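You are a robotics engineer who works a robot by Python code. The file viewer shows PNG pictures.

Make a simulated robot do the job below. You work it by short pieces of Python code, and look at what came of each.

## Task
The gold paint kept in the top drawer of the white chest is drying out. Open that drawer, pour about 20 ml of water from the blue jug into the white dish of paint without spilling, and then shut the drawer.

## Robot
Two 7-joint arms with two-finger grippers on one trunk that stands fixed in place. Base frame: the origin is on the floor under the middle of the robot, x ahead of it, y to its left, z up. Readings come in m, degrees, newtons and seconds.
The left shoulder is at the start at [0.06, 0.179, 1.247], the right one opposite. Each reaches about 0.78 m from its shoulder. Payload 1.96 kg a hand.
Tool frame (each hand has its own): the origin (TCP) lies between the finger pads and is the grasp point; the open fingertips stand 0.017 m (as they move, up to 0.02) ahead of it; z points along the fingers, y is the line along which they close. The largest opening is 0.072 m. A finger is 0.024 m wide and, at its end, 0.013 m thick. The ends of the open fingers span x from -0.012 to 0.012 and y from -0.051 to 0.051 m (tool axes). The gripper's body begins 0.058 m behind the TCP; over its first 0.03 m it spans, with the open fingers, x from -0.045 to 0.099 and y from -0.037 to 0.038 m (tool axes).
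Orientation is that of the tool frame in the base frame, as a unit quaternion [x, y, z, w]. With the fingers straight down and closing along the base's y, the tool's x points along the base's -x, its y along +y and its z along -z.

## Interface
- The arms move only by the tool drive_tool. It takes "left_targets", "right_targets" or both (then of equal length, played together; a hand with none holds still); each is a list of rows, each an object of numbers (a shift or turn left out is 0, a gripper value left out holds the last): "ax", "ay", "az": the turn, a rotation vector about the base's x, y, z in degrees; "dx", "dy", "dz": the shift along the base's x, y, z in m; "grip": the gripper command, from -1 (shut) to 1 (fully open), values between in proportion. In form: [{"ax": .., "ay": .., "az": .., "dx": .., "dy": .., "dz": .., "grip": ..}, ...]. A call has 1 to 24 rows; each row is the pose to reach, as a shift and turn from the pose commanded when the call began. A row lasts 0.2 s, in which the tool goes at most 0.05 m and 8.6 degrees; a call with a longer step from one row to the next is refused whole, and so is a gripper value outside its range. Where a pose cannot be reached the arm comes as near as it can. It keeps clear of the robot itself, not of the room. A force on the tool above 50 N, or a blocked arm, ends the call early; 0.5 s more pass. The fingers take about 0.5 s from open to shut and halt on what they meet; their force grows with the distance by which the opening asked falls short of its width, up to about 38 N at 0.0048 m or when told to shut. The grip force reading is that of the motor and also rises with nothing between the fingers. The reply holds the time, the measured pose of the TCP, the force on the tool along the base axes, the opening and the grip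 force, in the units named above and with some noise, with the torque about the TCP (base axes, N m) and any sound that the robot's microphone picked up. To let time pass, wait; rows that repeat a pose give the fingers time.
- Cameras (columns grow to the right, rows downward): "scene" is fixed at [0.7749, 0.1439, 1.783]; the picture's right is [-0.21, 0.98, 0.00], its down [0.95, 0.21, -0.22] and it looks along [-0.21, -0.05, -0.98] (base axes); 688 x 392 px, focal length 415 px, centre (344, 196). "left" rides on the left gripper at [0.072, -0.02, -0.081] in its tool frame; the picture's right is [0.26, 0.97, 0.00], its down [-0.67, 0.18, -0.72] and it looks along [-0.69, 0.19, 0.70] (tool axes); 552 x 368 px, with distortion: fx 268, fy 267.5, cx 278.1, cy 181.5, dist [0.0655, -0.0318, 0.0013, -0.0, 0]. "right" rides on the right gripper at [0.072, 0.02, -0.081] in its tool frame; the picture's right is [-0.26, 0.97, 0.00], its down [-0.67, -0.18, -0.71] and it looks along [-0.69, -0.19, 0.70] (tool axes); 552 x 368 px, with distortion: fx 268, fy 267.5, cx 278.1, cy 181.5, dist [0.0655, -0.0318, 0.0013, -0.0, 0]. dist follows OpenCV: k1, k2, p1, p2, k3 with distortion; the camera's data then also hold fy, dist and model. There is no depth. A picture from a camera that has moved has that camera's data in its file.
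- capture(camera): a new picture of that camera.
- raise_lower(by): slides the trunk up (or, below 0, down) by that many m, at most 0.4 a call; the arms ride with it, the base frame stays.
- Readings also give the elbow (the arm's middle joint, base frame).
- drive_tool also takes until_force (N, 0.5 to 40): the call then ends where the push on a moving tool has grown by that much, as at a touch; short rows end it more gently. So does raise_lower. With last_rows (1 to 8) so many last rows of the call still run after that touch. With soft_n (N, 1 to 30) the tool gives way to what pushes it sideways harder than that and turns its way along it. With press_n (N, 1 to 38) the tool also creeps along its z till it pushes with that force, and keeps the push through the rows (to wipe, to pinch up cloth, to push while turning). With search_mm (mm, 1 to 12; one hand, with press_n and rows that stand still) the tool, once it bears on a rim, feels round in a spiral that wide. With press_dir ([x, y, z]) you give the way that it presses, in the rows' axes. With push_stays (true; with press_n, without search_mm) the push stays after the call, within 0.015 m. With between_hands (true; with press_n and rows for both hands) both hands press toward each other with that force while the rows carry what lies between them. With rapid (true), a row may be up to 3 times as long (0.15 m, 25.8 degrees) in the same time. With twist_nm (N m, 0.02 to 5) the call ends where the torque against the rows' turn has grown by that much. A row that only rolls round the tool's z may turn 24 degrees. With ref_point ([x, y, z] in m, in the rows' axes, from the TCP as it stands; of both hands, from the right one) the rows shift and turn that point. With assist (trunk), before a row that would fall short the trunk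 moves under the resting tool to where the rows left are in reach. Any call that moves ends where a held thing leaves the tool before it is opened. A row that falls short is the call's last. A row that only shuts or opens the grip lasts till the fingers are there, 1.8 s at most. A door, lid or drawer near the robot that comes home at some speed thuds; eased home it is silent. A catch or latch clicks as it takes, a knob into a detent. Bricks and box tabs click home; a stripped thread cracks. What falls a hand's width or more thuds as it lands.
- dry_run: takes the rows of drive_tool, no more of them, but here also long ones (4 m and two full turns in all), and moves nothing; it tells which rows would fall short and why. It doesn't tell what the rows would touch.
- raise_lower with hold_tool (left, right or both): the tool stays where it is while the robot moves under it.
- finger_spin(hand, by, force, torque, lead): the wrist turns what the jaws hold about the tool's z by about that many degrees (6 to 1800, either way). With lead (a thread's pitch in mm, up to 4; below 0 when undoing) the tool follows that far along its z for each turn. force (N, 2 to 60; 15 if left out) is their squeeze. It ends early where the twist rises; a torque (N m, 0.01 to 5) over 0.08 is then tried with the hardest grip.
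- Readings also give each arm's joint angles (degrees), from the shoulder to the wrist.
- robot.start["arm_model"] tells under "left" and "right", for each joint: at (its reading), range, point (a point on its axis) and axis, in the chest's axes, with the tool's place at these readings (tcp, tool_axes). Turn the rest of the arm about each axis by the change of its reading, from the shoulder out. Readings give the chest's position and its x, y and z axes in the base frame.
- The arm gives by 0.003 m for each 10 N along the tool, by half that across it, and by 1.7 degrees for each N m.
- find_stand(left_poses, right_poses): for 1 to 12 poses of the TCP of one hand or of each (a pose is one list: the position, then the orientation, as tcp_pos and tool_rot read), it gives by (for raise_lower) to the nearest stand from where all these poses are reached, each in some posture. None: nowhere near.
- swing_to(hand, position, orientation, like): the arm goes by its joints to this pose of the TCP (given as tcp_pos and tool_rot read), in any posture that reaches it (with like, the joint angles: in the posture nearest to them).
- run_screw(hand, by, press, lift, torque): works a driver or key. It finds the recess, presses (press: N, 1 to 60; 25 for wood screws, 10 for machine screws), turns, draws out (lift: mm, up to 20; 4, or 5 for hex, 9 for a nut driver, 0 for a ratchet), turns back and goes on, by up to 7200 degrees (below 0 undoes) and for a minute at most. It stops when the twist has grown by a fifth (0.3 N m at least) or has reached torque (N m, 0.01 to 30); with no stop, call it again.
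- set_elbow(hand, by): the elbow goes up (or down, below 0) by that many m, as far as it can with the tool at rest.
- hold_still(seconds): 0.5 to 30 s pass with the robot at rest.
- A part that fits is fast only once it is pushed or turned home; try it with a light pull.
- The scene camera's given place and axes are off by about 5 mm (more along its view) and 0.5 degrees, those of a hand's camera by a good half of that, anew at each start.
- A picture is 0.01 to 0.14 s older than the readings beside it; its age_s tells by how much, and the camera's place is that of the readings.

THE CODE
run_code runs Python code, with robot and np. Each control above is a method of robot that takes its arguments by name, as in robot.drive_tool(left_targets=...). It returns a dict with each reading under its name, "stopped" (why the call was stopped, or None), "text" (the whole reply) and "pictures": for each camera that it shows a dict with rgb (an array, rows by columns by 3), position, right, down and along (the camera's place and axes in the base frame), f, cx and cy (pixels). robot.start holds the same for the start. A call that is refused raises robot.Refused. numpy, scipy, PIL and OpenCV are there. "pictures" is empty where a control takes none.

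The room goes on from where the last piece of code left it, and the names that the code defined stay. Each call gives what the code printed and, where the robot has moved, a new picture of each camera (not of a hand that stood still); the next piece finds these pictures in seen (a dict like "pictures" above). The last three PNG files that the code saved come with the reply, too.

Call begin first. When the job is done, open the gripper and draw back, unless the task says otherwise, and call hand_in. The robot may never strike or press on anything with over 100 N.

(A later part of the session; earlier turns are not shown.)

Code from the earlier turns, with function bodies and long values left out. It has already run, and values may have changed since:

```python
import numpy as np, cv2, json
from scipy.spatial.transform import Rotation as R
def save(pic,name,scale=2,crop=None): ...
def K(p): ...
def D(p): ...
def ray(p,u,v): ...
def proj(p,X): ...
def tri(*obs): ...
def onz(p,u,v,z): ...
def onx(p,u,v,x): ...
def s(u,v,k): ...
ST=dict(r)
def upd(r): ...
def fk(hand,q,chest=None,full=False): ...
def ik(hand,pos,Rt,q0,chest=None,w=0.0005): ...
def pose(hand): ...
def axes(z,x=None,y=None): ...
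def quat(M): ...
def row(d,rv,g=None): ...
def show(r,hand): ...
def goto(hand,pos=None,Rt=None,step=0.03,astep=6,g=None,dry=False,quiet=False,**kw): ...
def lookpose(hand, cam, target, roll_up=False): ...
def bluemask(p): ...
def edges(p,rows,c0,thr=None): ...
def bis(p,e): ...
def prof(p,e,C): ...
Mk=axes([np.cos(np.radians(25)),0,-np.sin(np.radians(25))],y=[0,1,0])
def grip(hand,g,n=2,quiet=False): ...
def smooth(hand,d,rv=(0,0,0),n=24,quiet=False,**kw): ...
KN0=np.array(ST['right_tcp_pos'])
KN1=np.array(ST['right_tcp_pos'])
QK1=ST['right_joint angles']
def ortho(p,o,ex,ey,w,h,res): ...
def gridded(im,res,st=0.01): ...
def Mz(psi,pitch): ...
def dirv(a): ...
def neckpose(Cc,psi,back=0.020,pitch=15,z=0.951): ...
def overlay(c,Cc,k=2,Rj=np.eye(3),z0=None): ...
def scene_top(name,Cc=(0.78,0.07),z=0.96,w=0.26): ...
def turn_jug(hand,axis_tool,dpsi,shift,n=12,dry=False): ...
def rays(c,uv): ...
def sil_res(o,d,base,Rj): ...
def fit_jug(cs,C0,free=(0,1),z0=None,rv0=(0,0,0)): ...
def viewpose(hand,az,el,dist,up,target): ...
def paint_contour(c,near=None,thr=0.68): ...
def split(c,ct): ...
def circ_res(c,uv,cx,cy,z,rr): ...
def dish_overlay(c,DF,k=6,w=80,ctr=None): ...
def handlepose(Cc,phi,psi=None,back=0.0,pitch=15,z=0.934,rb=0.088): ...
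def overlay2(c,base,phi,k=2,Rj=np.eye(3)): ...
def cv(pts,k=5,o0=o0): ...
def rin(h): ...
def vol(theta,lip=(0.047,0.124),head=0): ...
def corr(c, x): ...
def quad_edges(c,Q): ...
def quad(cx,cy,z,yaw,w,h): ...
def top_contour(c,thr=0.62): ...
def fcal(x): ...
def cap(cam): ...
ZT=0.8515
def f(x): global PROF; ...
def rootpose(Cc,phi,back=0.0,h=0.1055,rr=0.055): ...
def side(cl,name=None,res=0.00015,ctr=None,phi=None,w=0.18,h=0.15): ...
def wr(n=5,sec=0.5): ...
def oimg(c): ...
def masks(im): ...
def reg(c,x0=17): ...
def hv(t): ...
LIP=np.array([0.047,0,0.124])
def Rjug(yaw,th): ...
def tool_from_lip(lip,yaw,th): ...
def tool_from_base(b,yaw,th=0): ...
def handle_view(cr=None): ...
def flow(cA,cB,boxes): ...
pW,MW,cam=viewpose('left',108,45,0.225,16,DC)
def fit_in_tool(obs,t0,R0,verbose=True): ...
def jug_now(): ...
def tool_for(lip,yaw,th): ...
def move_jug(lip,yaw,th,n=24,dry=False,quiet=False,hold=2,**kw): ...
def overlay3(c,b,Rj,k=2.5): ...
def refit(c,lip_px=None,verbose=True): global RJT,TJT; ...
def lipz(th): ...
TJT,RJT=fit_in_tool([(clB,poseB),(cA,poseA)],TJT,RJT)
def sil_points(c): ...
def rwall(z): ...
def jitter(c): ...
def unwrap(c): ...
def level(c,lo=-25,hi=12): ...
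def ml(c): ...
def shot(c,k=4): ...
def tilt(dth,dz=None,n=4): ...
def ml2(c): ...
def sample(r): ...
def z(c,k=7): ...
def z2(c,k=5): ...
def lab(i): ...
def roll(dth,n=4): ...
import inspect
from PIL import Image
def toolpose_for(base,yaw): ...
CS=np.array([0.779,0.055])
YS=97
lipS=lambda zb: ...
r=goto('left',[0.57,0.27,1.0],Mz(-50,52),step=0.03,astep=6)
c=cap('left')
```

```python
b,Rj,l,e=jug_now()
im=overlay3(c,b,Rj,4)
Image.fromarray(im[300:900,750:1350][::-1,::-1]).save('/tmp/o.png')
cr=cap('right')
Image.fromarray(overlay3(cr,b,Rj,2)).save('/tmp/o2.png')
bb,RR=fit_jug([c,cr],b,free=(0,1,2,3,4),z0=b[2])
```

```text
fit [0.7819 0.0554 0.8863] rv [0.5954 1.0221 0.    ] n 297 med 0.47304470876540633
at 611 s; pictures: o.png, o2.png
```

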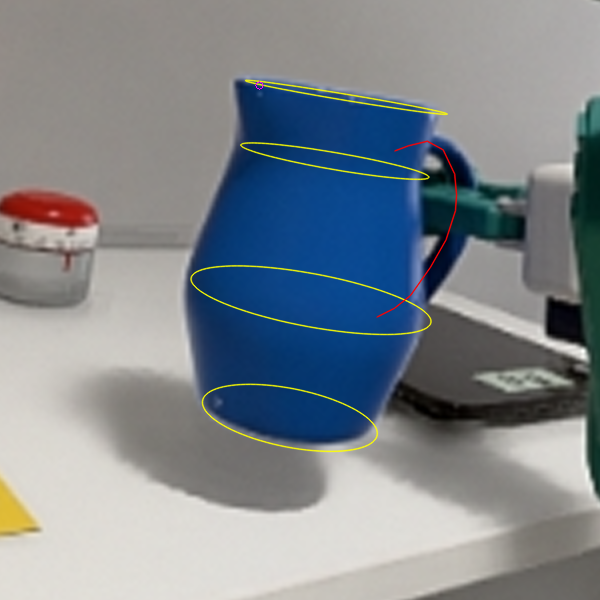

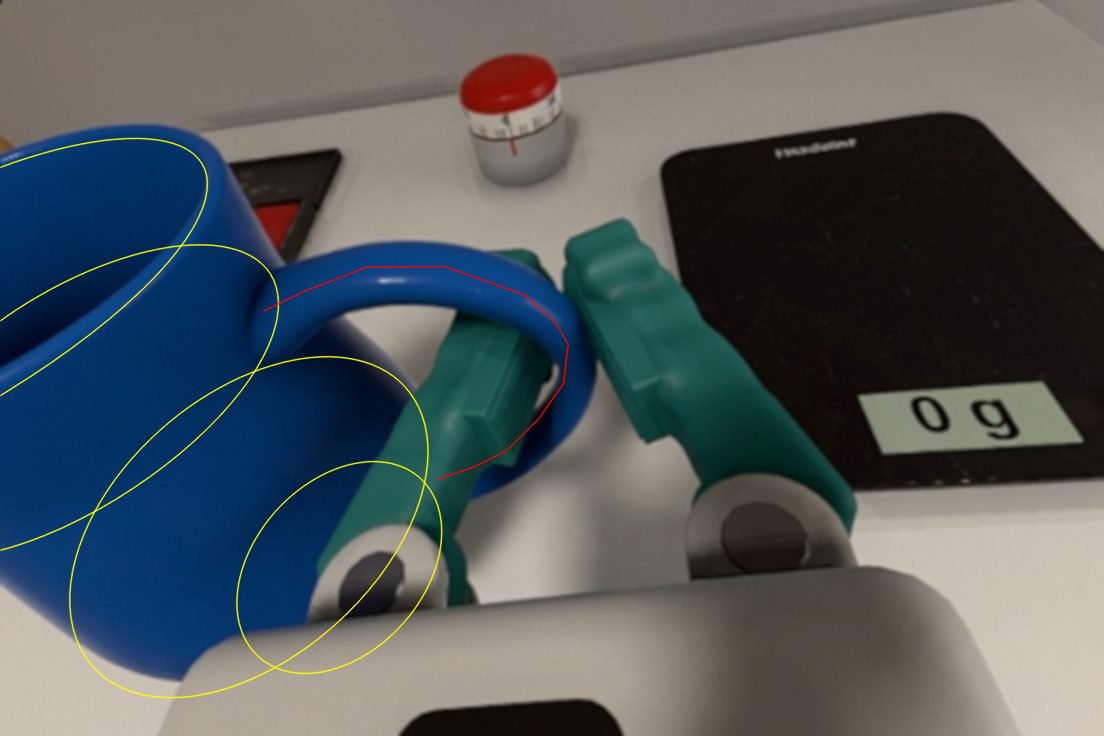

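```python
r=smooth('right',[0,0,-0.027],n=6)
r=upd(robot.drive_tool(right_targets=[row([0,0,-0.001*k],[0,0,0]) for k in range(1,15)],until_force=3));show(r,'right')
r=upd(robot.hold_still(seconds=0.5));show(r,'right')
print(jug_now())
c=cap('left')
Image.fromarray(c['rgb'][::-1,::-1]).resize((1104,736),Image.LANCZOS).save('/tmp/l.png')
```

```text
right t 612.2 stop None pos [0.7901, -0.0313, 0.9438] rot [0.738, 0.047, 0.672, 0.026] F [-1.1, 0.6, -4.5] None T [-0.41, -0.04, -0.01] w 0.0009 33.9 q [8.8, 87.0, 66.6, 47.6, 6.0, -35.1, 102.7] el [0.331, -0.1873, 1.0322] chest 1.0333
  >> ["right joints allow a turn about the tool's z of: [120.0, -360.0]"]
right t 614.9 stop stopped in row 11 (right hand): the force on the tool changed by as much as was asked; the commanded pose now lies on the row's line, as far along as the tool got pos [0.7908, -0.0305, 0.9346] rot [0.738, 0.045, 0.672, 0.025] F [-0.8, -0.7, -2.1] None T [-0.32, -0.1, 0.01] w 0.0011 34.3 q [8.1, 88.2, 66.6, 46.1, 4.7, -34.7, 103.9] el [0.3322, -0.1837, 1.0272] chest 1.0326
  >> ["right joints allow a turn about the tool's z of: [120.0, -360.0]", "stopped in row 11 (right hand): the force on the tool changed by as much as was asked; the commanded pose now lies on the row's line, as far along as the tool got"]
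right t 615.5 stop None pos [0.7906, -0.0303, 0.9346] rot [0.738, 0.045, 0.673, 0.025] F [0.1, -1.4, -3.6] [0.05, -1.12, -2.41] T [-0.36, -0.04, 0.0] w 0.0011 33.8 q [8.2, 88.2, 66.5, 46.3, 4.7, -34.8, 104.0] el [0.3346, -0.1822, 1.0262] chest 1.0326
(array([0.7809, 0.0565, 0.8509]), array([[-0.1168, -0.9932, -0.0011],
       [ 0.9931, -0.1168, -0.0054],
       [ 0.0053, -0.0017,  1.    ]]), array([0.7753, 0.1025, 0.9751]), array([96.71, -0.3 , -0.1 ]))
at 615 s; pictures: scene, right, l.png
```

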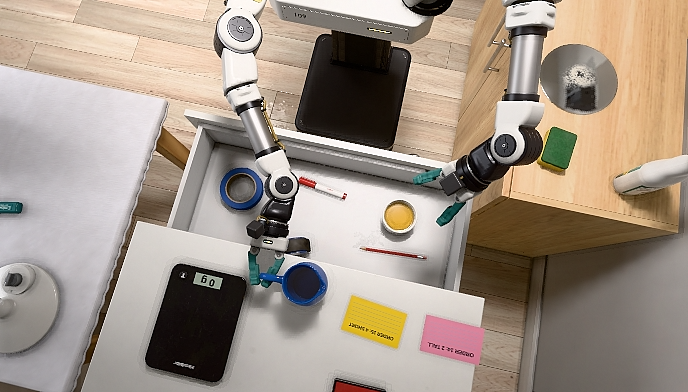

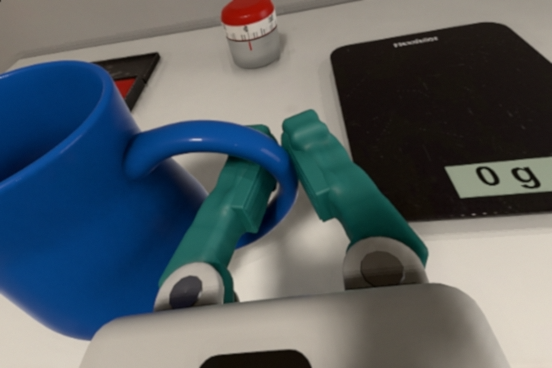

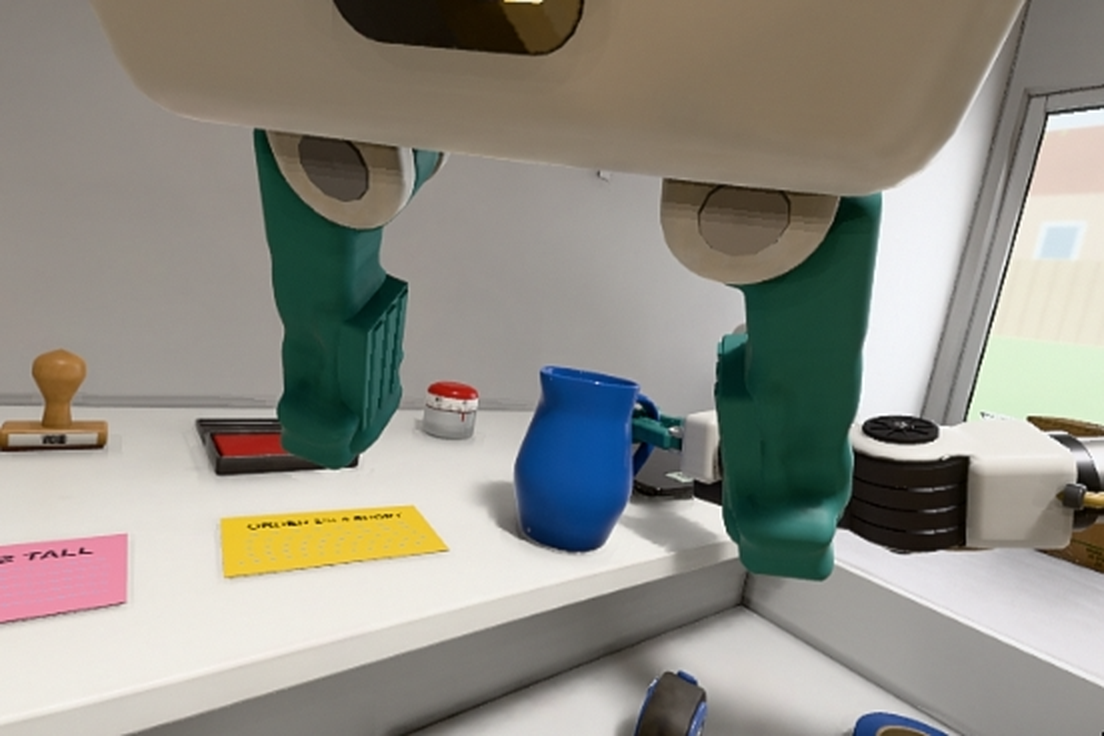

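```python
r=upd(robot.drive_tool(right_targets=[row([0,0,-0.0005],[0,0,0]),row([0,0,-0.001],[0,0,0])]+[row([0,0,-0.001],[0,0,0])]*3));show(r,'right')
r=upd(robot.drive_tool(right_targets=[{'grip':float(g)} for g in np.linspace(-0.95,-0.35,9)]));show(r,'right')
r=upd(robot.hold_still(seconds=0.6));show(r,'right')
c=cap('left')
Image.fromarray(c['rgb'][::-1,::-1]).resize((1104,736),Image.LANCZOS).save('/tmp/l.png')
cr=cap('right');Image.fromarray(cr['rgb']).resize((1104,736),Image.LANCZOS).save('/tmp/r.png')
```

```text
right t 616.5 stop None pos [0.7894, -0.0314, 0.9348] rot [0.738, 0.044, 0.673, 0.025] F [-0.9, -2.0, -0.6] [0.31, -1.56, -0.44] T [-0.25, -0.12, -0.06] w 0.0011 34.2 q [8.2, 88.3, 66.6, 46.3, 4.5, -34.9, 104.2] el [0.3311, -0.1844, 1.0279] chest 1.0326
  >> ["right joints allow a turn about the tool's z of: [120.0, -360.0]"]
right t 619.9 stop None pos [0.789, -0.0316, 0.9344] rot [0.738, 0.044, 0.673, 0.024] F [0.4, -0.2, -0.2] [-0.06, -0.15, -0.63] T [0.05, 0.02, 0.02] w 0.0231 0.0 q [8.4, 88.2, 66.6, 46.6, 4.4, -34.9, 104.3] el [0.331, -0.1866, 1.0285] chest 1.0326
  >> ["right joints allow a turn about the tool's z of: [120.0, -360.0]"]
right t 620.5 stop None pos [0.7891, -0.0316, 0.9345] rot [0.738, 0.045, 0.673, 0.024] F [-0.5, 0.3, 0.0] [-0.08, -0.13, -0.02] T [-0.01, -0.03, 0.03] w 0.0231 0.2 q [8.4, 88.2, 66.6, 46.6, 4.4, -34.9, 104.3] el [0.331, -0.1866, 1.0285] chest 1.0326
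at 621 s; pictures: scene, right, l.png, r.png
```

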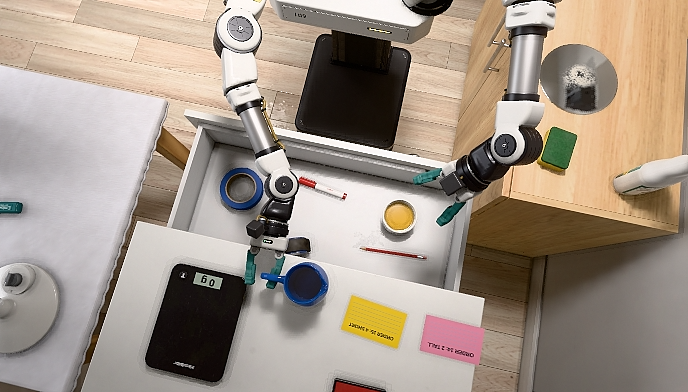

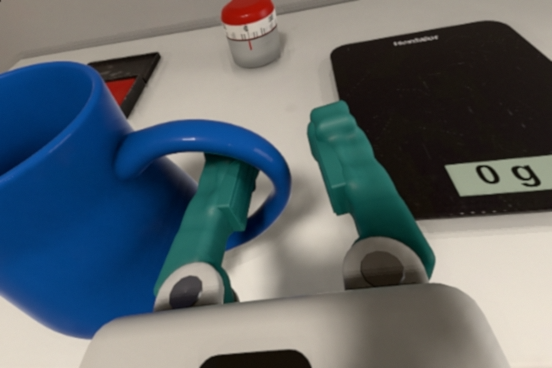

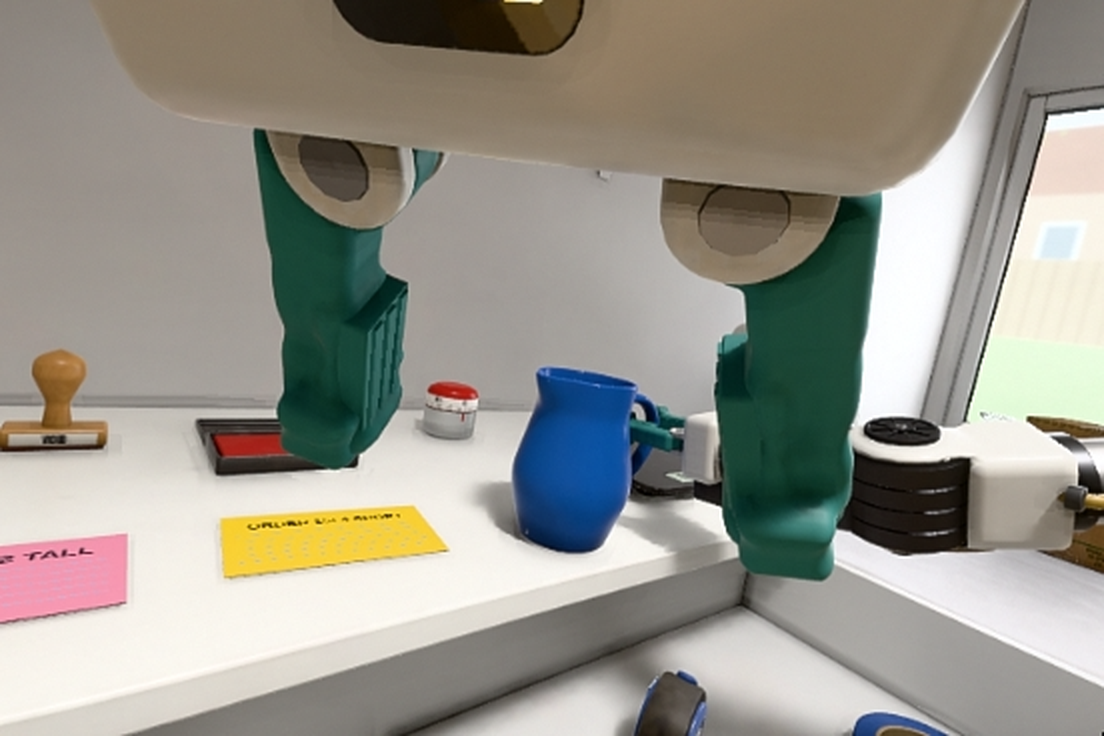

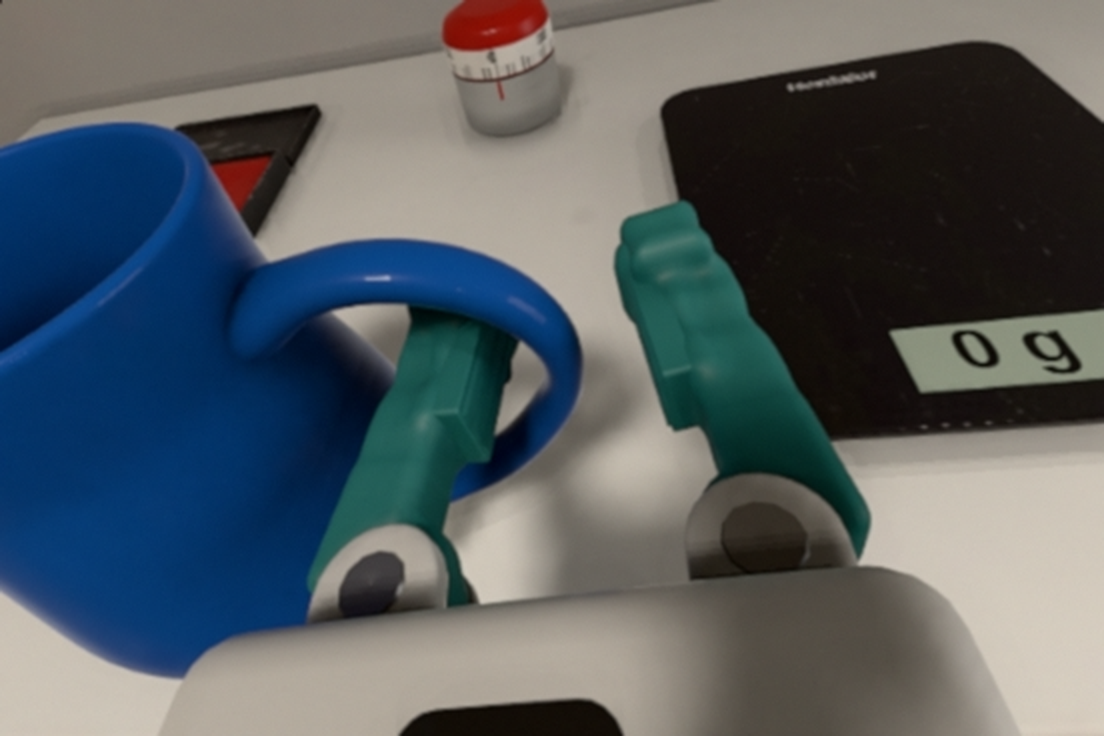

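```python
p,M=pose('right');d=-M[:,2].copy();d[2]=0;d/=np.linalg.norm(d);print(M[:,2])
r=upd(robot.drive_tool(right_targets=[row(d*0.003*k,[0,0,0]) for k in range(1,19)],until_force=2.5));show(r,'right')
c=cap('left');cr=cap('right')
bb,RR=fit_jug([c,cr],[0.782,0.057])
```

```text
[ 0.9953  0.0251 -0.0931]
right t 624.5 stop None pos [0.7352, -0.0335, 0.9335] rot [0.738, 0.044, 0.673, 0.024] F [0.2, 1.0, 0.0] None T [0.0, 0.03, 0.01] w 0.0231 0.1 q [19.8, 83.4, 67.0, 72.3, 3.1, -48.2, 106.2] el [0.3258, -0.24, 1.0477] chest 1.0326
  >> ["right joints allow a turn about the tool's z of: [100.0, -360.0]"]
fit [0.7833 0.0553 0.8515] rv [0. 0. 0.] n 439 med 2.4352533774033707
at 625 s; pictures: scene, right
```

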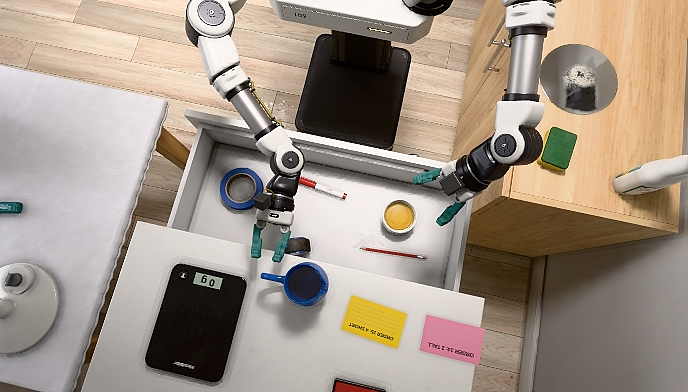

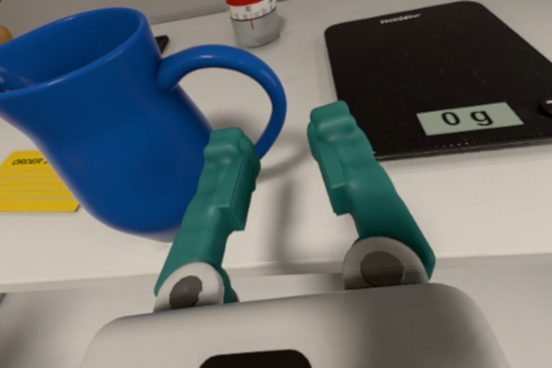

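```python
p,M=pose('right')
print(goto('right',[0.68,-0.16,1.0],dry=True))
r=goto('right',[0.715,-0.06,0.945],step=0.02)
r=goto('right',[0.68,-0.17,1.02],step=0.025)
print(pW,MW)
print(goto('left',[0.57,0.29,0.94],Mz(-50,57),dry=True))
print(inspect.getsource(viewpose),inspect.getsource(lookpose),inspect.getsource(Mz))
```

```text
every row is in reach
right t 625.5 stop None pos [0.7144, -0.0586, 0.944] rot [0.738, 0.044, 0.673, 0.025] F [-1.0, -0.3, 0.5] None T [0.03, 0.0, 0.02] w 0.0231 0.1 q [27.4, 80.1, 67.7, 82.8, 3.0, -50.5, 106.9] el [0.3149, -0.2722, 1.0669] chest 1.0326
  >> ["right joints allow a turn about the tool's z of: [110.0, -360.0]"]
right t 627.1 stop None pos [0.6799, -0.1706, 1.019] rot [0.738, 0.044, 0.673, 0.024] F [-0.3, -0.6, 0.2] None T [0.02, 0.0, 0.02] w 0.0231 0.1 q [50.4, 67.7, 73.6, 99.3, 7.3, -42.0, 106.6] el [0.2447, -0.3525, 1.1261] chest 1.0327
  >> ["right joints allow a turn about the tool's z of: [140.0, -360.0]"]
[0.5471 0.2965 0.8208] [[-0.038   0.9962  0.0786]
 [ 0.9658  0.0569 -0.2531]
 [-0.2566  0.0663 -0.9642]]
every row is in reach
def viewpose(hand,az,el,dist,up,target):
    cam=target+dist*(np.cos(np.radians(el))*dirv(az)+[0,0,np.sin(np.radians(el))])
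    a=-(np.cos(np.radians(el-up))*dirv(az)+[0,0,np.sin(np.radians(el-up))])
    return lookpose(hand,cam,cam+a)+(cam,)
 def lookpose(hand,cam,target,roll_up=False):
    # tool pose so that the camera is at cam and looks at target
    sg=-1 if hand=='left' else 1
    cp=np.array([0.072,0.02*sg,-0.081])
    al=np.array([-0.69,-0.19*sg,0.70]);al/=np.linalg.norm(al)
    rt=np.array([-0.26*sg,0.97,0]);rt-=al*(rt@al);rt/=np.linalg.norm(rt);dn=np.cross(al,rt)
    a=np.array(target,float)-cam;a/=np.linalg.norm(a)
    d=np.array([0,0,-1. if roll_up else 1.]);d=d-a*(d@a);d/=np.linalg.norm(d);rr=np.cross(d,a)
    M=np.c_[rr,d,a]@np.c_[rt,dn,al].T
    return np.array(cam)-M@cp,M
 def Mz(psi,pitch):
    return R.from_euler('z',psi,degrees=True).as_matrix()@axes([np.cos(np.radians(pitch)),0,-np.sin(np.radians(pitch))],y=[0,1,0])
at 627 s; pictures: scene, right
```

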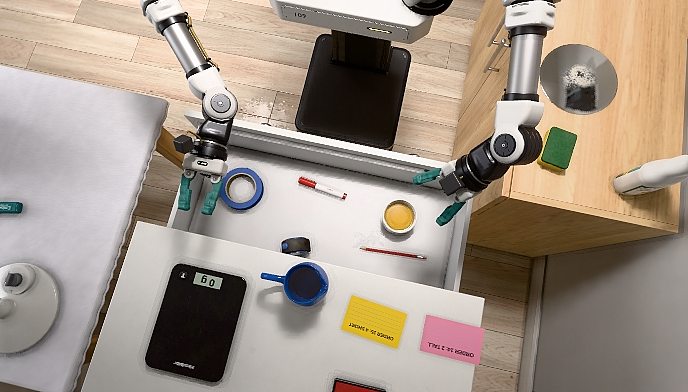

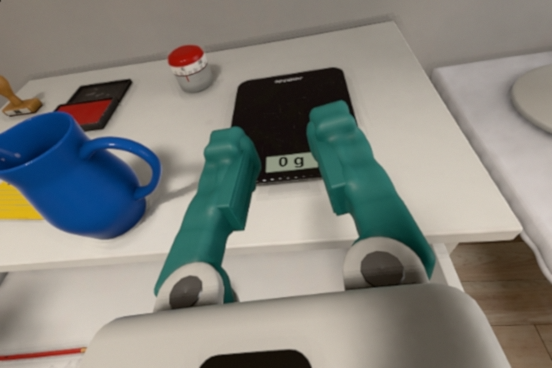

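```python
r=goto('left',[0.57,0.29,0.94],Mz(-50,57),step=0.025)
tp=np.array([0.60,0.265,0.835])
t=goto('left',tp,MW,dry=True);print(t)
if t.startswith('every'):
    r=goto('left',tp,MW,step=0.02,astep=5)
    r=upd(robot.hold_still(seconds=0.7))
c=cap('left')
Image.fromarray(c['rgb']).resize((1656,1104),Image.LANCZOS).save('/tmp/l.png')
```

```text
left t 628.1 stop None pos [0.5713, 0.2891, 0.9407] rot [0.403, 0.87, -0.12, 0.257] F [-0.1, 0.2, 0.8] None T [-0.02, 0.01, 0.0] w 0.0717 0.1 q [43.7, 41.3, 30.0, 81.9, 15.6, 51.0, -80.7] el [0.2179, 0.3017, 1.2144] chest 1.0327
  >> ["left joints allow a turn about the tool's z of: [120.0, -260.0]"]
left hand would fall short: row 4, 5, 6, 7 (row 4: joint 6 at its end (1 is at the shoulder); short by 0.012 m and 4.0 degrees; another posture of the arm reaches the last pose; with assist the robot looks for a place from which the rows are in reach)
at 628 s; pictures: scene, left, l.png
```

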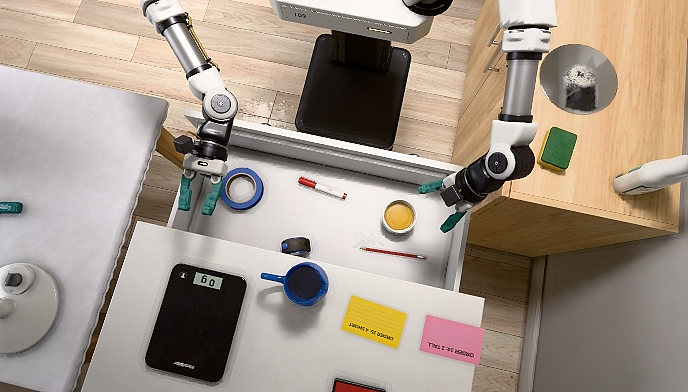

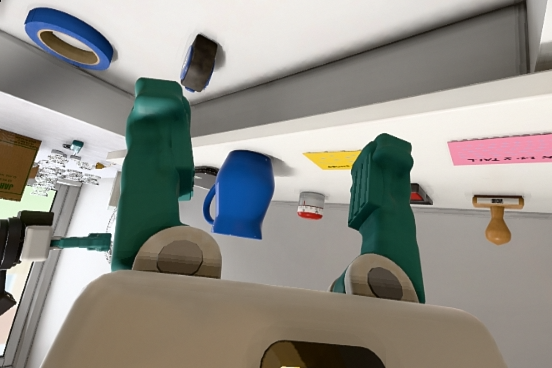

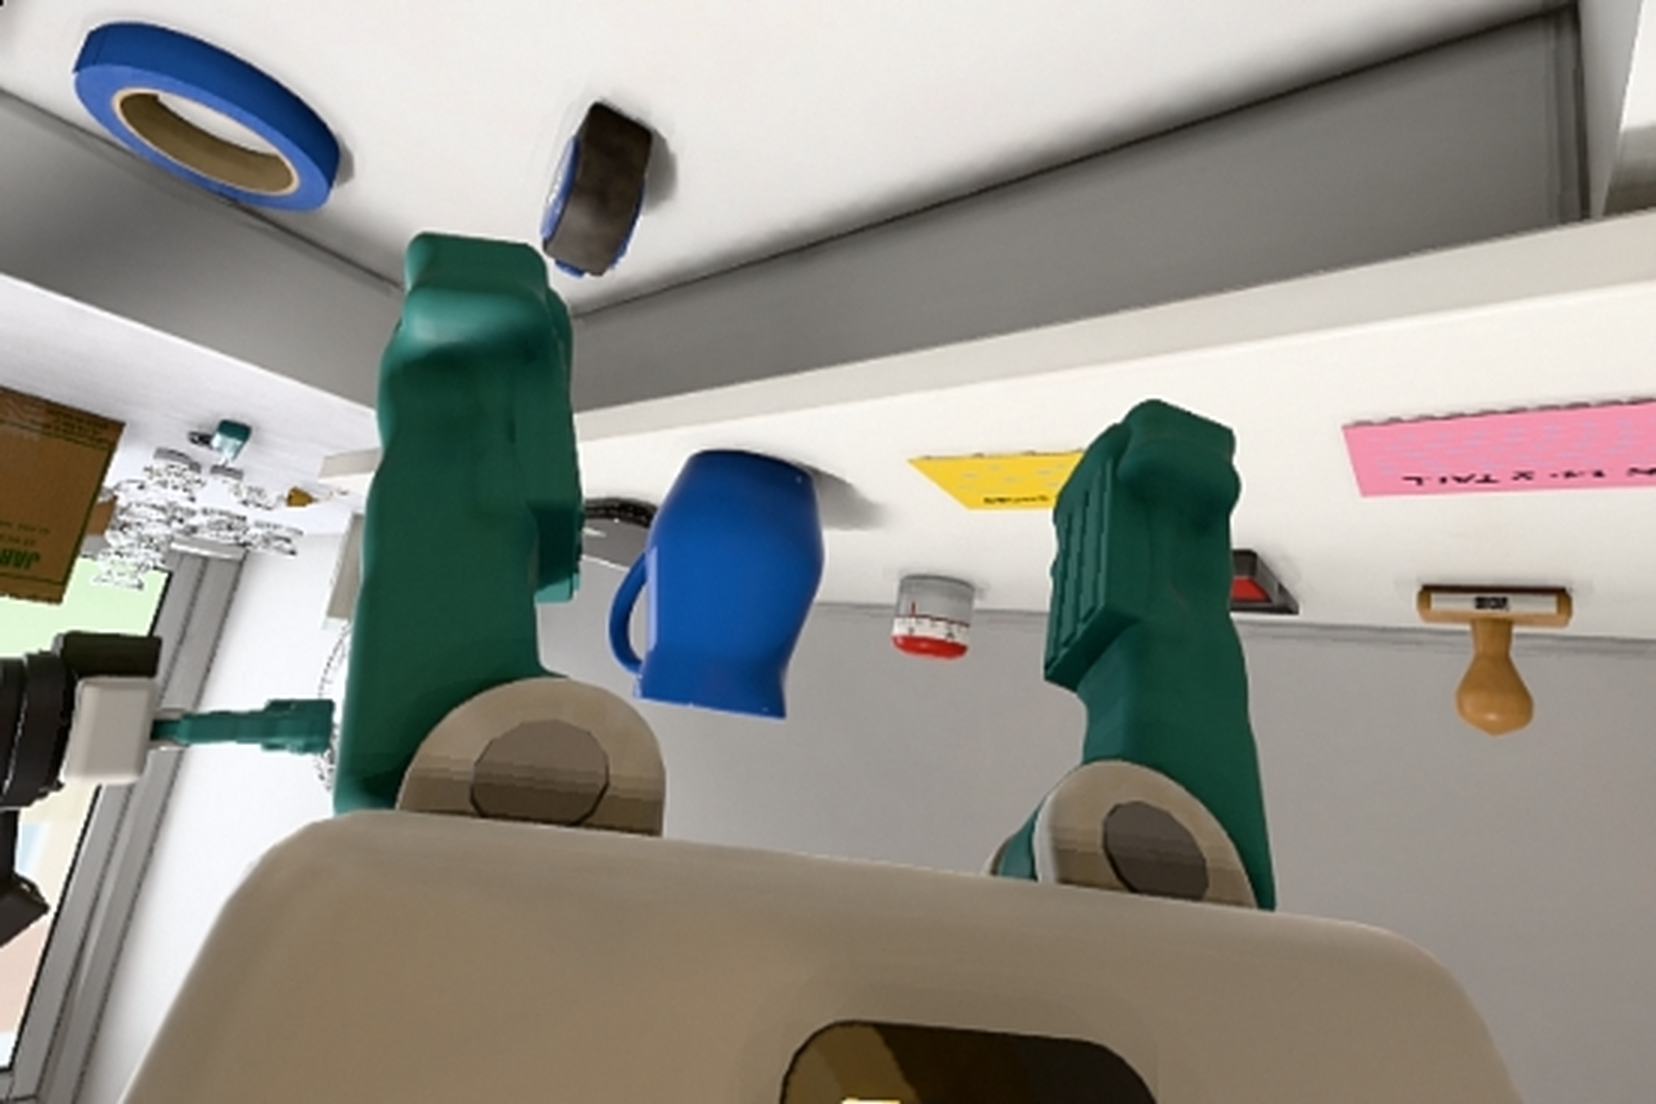

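```python
r=upd(robot.raise_lower(by=0.055))
r=goto('left',[0.57,0.29,0.93],Mz(-55,60),step=0.025)
for tp in [np.array([0.59,0.275,0.825]),np.array([0.58,0.29,0.822]),pW]:
    t=goto('left',tp,MW,dry=True);print(tp,t)
    if t.startswith('every'):
        r=goto('left',tp,MW,step=0.02,astep=5)
        r=upd(robot.hold_still(seconds=0.7));break
c=cap('left')
Image.fromarray(c['rgb']).resize((1656,1104),Image.LANCZOS).save('/tmp/l.png')
```

```text
left t 630.4 stop None pos [0.5686, 0.2884, 0.9289] rot [0.448, 0.855, -0.121, 0.231] F [-0.7, -0.2, -0.7] None T [-0.02, 0.04, -0.06] w 0.0717 0.1 q [41.7, 49.2, 28.2, 80.7, 11.8, 47.8, -86.4] el [0.2385, 0.3152, 1.2388] chest 1.0859
  >> ["left joints allow a turn about the tool's z of: [110.0, -270.0]"]
[0.59  0.275 0.825] every row is in reach
left t 632.2 stop None pos [0.5904, 0.2762, 0.8255] rot [0.683, 0.718, -0.065, 0.116] F [-0.1, -1.5, -1.4] None T [-0.01, -0.05, -0.01] w 0.0717 0.0 q [27.7, 67.9, 22.2, 60.6, -6.2, 53.5, -102.4] el [0.2977, 0.2919, 1.158] chest 1.0859
  >> ["left joints allow a turn about the tool's z of: [80.0, -290.0]"]
at 633 s; pictures: scene, right, left, l.png
```

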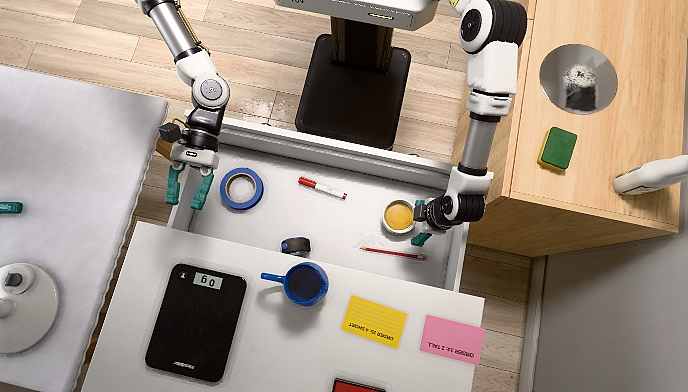

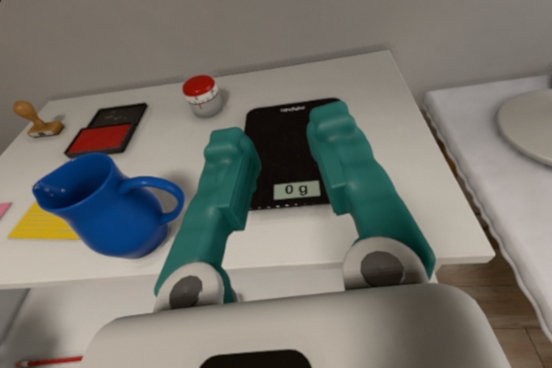

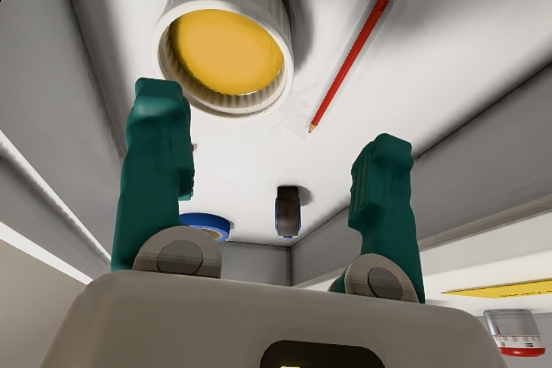

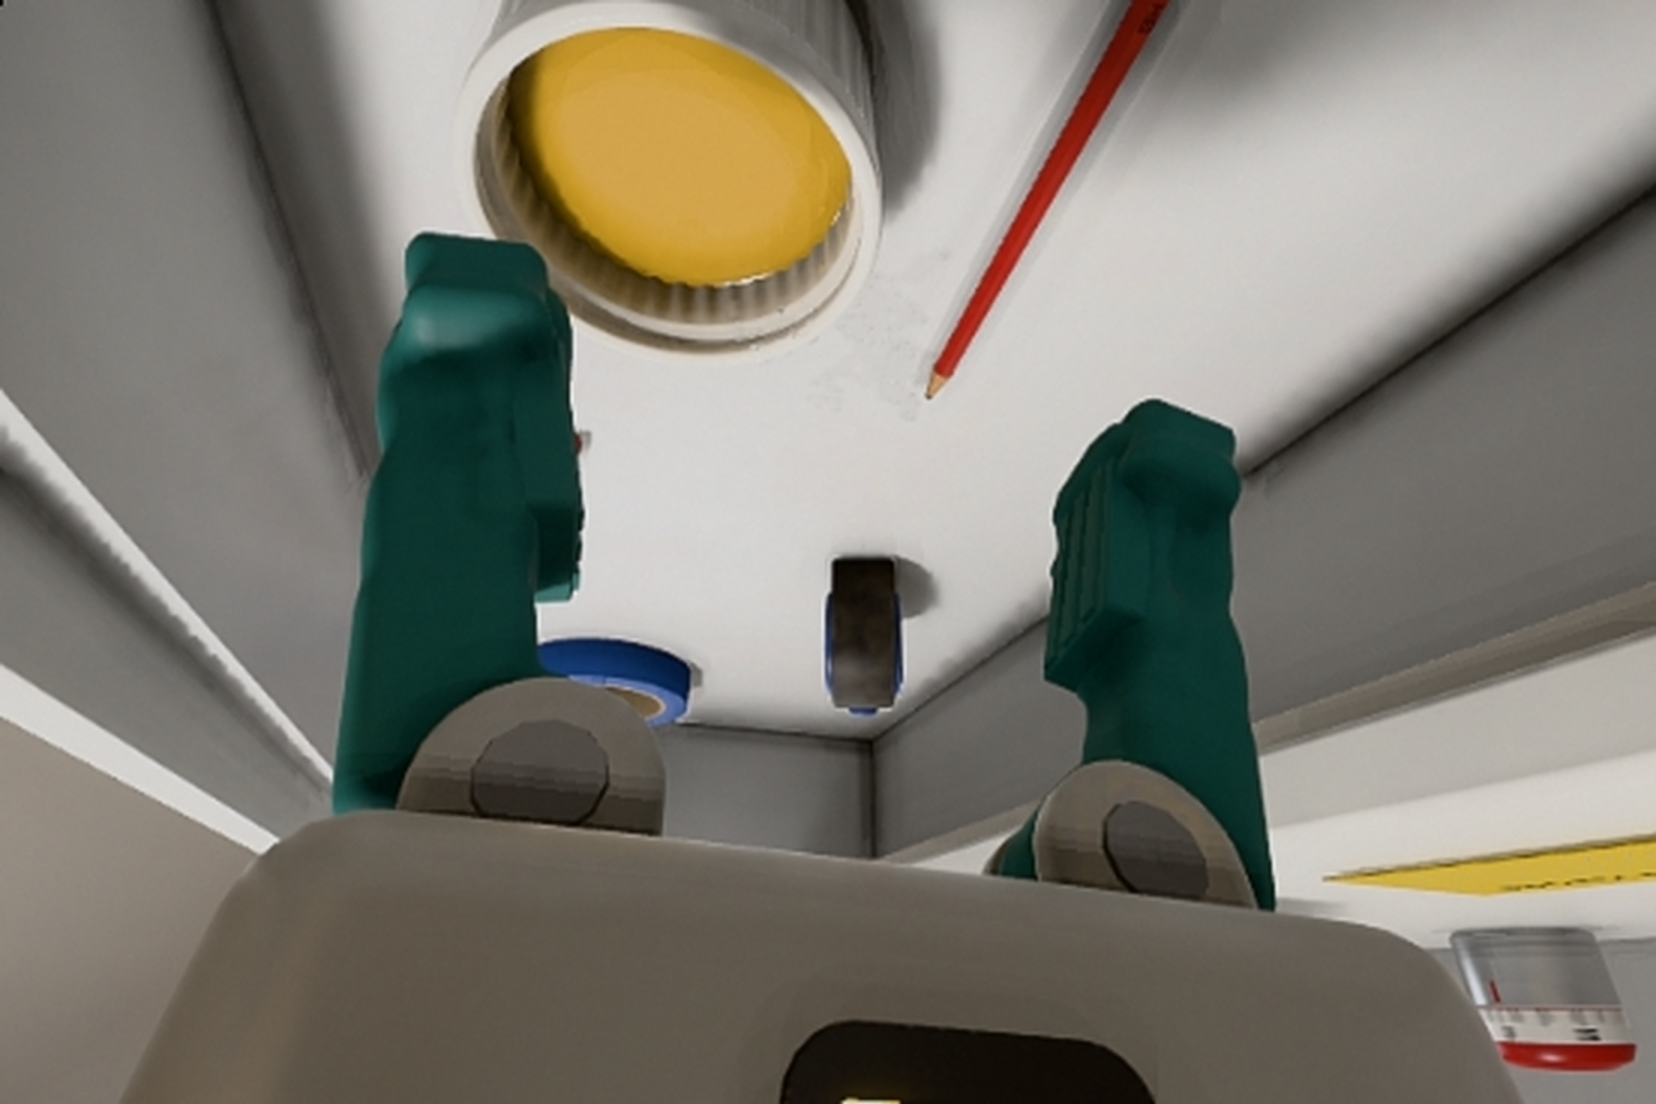

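```python
r=goto('left',[0.57,0.29,0.95],Mz(-50,55),step=0.025)
r=goto('left',[0.56,0.30,1.06],Mz(-35,48),step=0.03)
r=upd(robot.raise_lower(by=0.10));show(r,'right');show(r,'left')
print(KN0,KN1,QK1,Mk)
r=grip('right',1)
p,M=pose('right')
print(goto('right',[0.60,-0.22,1.12],dry=True))
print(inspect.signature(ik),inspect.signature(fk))
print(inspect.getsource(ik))
```

```text
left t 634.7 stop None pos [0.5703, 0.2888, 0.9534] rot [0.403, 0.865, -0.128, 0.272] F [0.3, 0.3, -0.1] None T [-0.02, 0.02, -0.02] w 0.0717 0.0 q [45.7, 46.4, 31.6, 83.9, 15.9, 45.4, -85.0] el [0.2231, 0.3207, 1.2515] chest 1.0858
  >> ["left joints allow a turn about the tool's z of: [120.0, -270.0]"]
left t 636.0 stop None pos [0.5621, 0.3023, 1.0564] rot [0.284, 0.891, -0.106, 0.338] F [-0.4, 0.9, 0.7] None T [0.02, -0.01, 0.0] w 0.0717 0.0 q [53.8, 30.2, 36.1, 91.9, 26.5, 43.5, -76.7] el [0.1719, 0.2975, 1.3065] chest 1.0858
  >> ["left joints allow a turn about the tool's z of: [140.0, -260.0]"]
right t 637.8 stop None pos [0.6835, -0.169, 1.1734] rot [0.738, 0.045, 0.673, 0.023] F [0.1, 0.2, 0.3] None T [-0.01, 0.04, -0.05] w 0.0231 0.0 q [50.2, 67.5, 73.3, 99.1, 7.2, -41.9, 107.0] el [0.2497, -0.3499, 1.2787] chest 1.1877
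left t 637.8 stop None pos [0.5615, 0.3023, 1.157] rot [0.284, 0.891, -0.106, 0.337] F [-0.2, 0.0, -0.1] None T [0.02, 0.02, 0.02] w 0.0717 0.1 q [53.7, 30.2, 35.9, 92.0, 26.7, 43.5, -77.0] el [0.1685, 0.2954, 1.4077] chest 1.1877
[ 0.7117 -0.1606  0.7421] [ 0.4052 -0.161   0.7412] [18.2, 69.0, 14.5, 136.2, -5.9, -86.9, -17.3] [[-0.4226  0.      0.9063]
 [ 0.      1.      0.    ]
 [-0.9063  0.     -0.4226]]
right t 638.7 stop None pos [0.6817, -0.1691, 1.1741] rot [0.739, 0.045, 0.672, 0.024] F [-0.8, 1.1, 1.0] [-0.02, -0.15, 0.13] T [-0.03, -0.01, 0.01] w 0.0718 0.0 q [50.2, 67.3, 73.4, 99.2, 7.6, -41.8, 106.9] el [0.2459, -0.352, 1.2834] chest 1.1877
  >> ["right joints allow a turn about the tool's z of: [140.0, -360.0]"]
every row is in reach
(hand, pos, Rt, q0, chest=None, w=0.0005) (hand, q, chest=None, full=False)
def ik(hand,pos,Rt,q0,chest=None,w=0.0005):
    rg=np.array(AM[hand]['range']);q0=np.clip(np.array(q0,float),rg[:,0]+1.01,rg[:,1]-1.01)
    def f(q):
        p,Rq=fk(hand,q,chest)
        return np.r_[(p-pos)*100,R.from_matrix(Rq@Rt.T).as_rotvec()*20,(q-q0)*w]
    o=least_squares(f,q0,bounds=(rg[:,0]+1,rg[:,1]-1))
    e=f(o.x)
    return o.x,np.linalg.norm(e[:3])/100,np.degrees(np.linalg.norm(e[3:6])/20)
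at 639 s; pictures: scene, right, left
```

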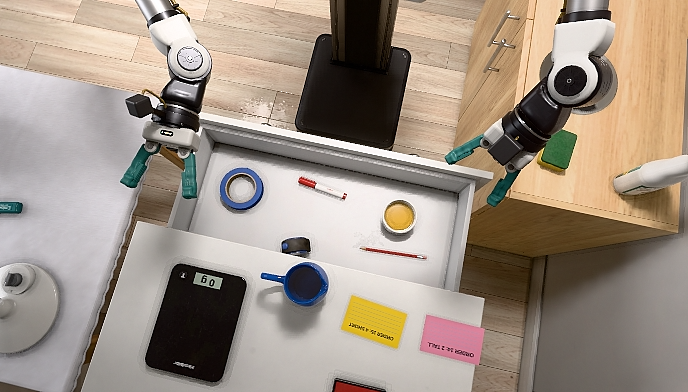

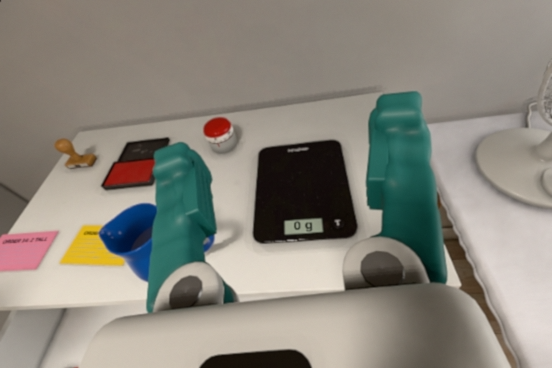

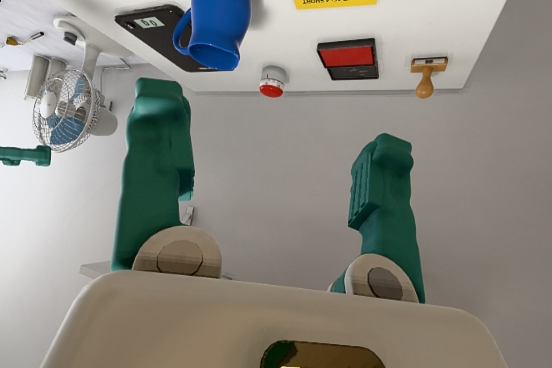

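```python
r=goto('right',[0.60,-0.20,1.15])
pt=np.array([0.53,-0.17,1.10])
ch=np.array(ST['chest position'])
q,e1,e2=ik('right',pt,Mk,[18,40,15,115,-6,-45,-17]);print(q.round(1),e1,e2)
r=upd(robot.swing_to(hand='right',position=list(pt),orientation=list(R.from_matrix(Mk).as_quat()),like=list(q)));show(r,'right')
print(goto('right',[0.40,-0.165,0.99],Mk,dry=True))
print(goto('right',[0.363,-0.165,0.90],Mk,dry=True))
```

```text
right t 640.1 stop None pos [0.6002, -0.2001, 1.1497] rot [0.739, 0.044, 0.672, 0.025] F [0.7, 0.4, -0.3] None T [0.02, 0.03, -0.02] w 0.0718 0.1 q [67.2, 67.4, 75.8, 120.2, -0.5, -47.6, 110.7] el [0.1887, -0.3989, 1.2816] chest 1.1877
  >> ["right joints allow a turn about the tool's z of: [140.0, -360.0]"]
[ 16.7  18.7  19.2 132.8   6.9 -35.9 -10.5] 2.430181192578522e-07 6.213826679484854e-05
right t 642.5 stop None pos [0.5293, -0.1701, 1.1007] rot [-0.001, 0.844, -0.004, 0.537] F [1.0, 0.2, -0.6] None T [-0.01, 0.03, 0.0] w 0.0718 0.1 q [18.1, 18.2, 20.6, 133.1, 7.4, -35.7, -11.4] el [0.1723, -0.2048, 1.4324] chest 1.1867
right hand would fall short: row 4, 5, 6 (row 4: joint 4 at its end (1 is at the shoulder); short by 0.018 m and 0.0 degrees; the last pose is in reach with the trunk moved by 0.05 m; with assist the robot looks for a place from which the rows are in reach)
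every row is in reach
at 642 s; pictures: scene, right
```

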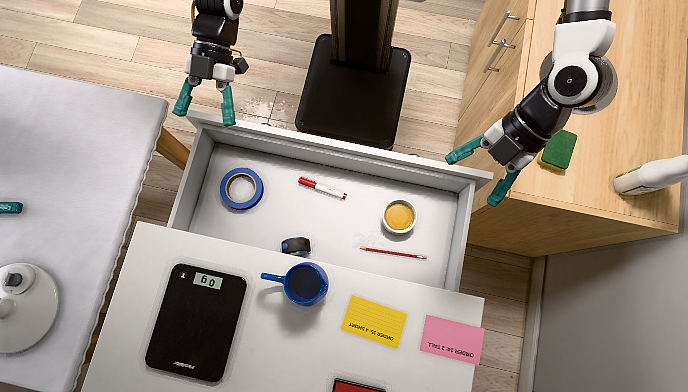

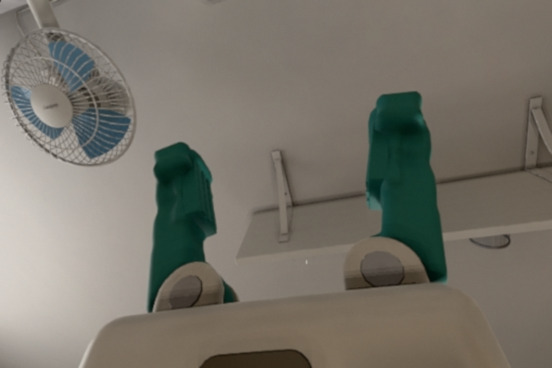

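```python
r=goto('right',[0.363,-0.165,0.90],Mk,step=0.02)
r=upd(robot.raise_lower(by=-0.07));show(r,'right')
c=cap('right');Image.fromarray(c['rgb'][::-1,::-1]).resize((1104,736),Image.LANCZOS).save('/tmp/r.png')
```

```text
right t 646.4 stop None pos [0.3629, -0.1654, 0.8982] rot [0.001, 0.844, 0.0, 0.536] F [-1.1, -0.4, 1.0] None T [0.0, 0.05, 0.06] w 0.0718 0.0 q [11.7, 67.0, 9.2, 144.6, -3.6, -95.2, -11.3] el [0.3178, -0.2243, 1.2671] chest 1.1879
  >> ["right joints allow a turn about the tool's z of: [140.0, -200.0]"]
right t 647.8 stop None pos [0.3633, -0.1652, 0.8297] rot [0.002, 0.844, 0.001, 0.536] F [0.1, -0.8, -0.4] None T [0.01, 0.0, -0.03] w 0.0718 0.2 q [12.6, 67.0, 9.7, 144.7, -4.0, -95.1, -11.9] el [0.318, -0.2304, 1.1917] chest 1.1175
at 648 s; pictures: scene, right, left, r.png
```

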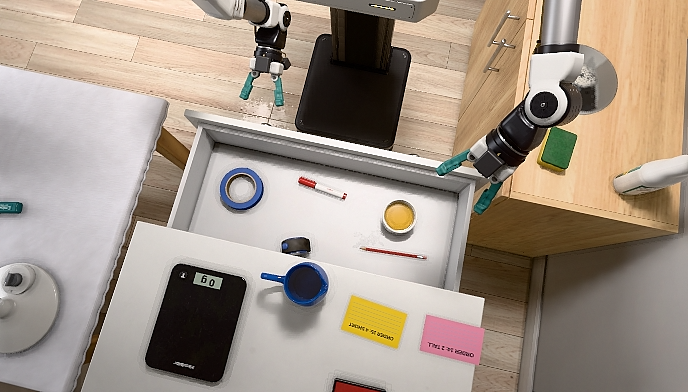

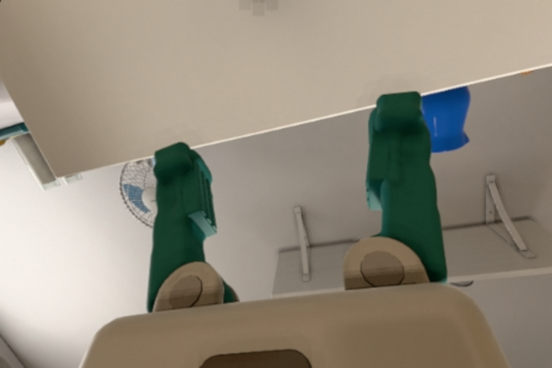

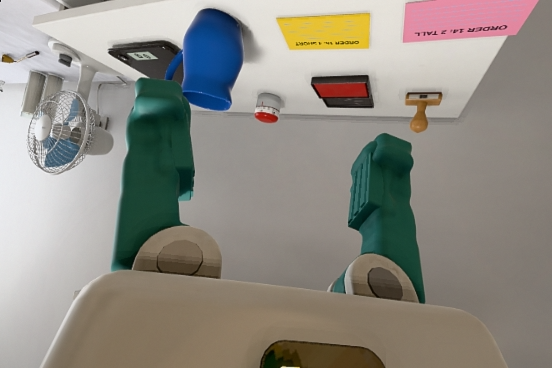

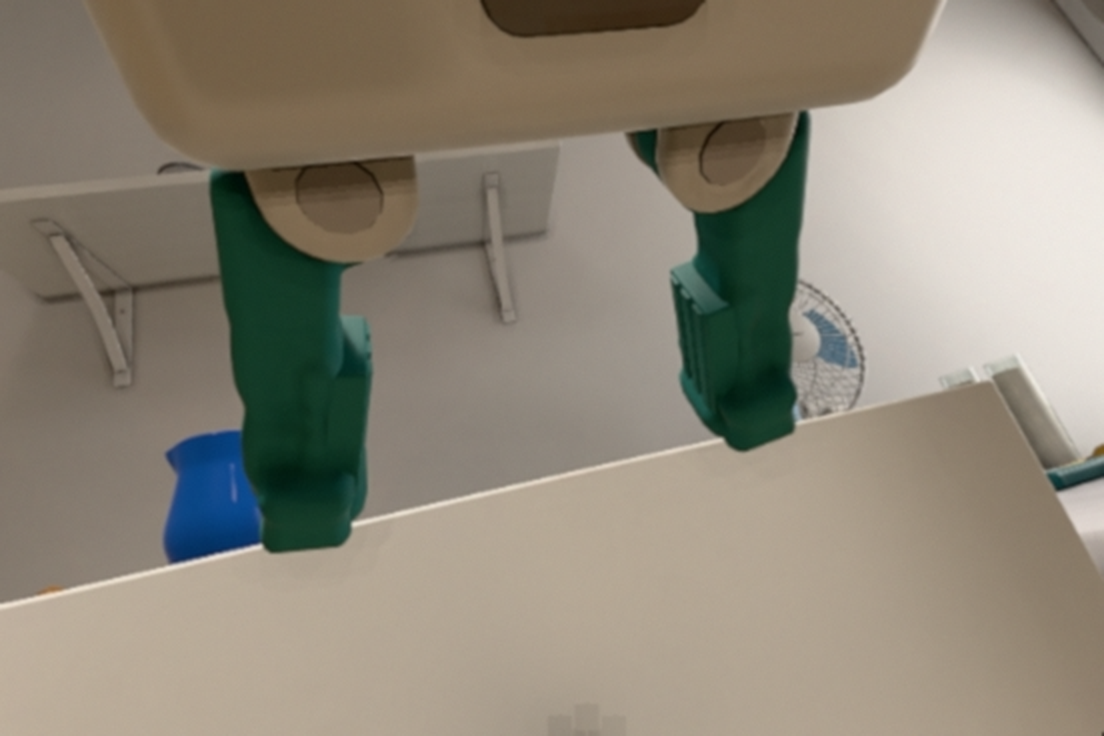

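```python
r=upd(robot.raise_lower(by=-0.069));show(r,'right')
r=goto('right',[0.372,-0.161,0.7415],Mk,step=0.008)
c=cap('right')
im=np.ascontiguousarray(cv2.resize(c['rgb'],None,fx=2,fy=2,interpolation=cv2.INTER_CUBIC))
for a in np.arange(0,360,30):
    u=(proj(c,KN1+0.0165*np.array([0,np.cos(np.radians(a)),np.sin(np.radians(a))]))[0]+.5)*2-.5
    cv2.circle(im,tuple(int(x) for x in u),2,(255,0,0),-1)
Image.fromarray(im[::-1,::-1]).save('/tmp/r.png')
```

```text
right t 649.2 stop None pos [0.3638, -0.1647, 0.7623] rot [0.002, 0.844, 0.001, 0.536] F [-0.2, -0.7, -0.5] None T [-0.01, -0.01, 0.0] w 0.0718 0.0 q [12.7, 67.1, 9.8, 144.5, -4.1, -95.1, -12.0] el [0.316, -0.227, 1.1242] chest 1.0494
right t 650.3 stop None pos [0.3735, -0.1622, 0.7383] rot [-0.001, 0.842, 0.002, 0.539] F [0.5, 0.5, -0.5] None T [-0.04, -0.03, -0.01] w 0.0718 0.1 q [11.7, 71.9, 9.2, 139.0, -4.8, -94.9, -12.0] el [0.3245, -0.2292, 1.1014] chest 1.0494
  >> ["right joints allow a turn about the tool's z of: [200.0, -220.0]"]
at 650 s; pictures: scene, right, left, r.png
```

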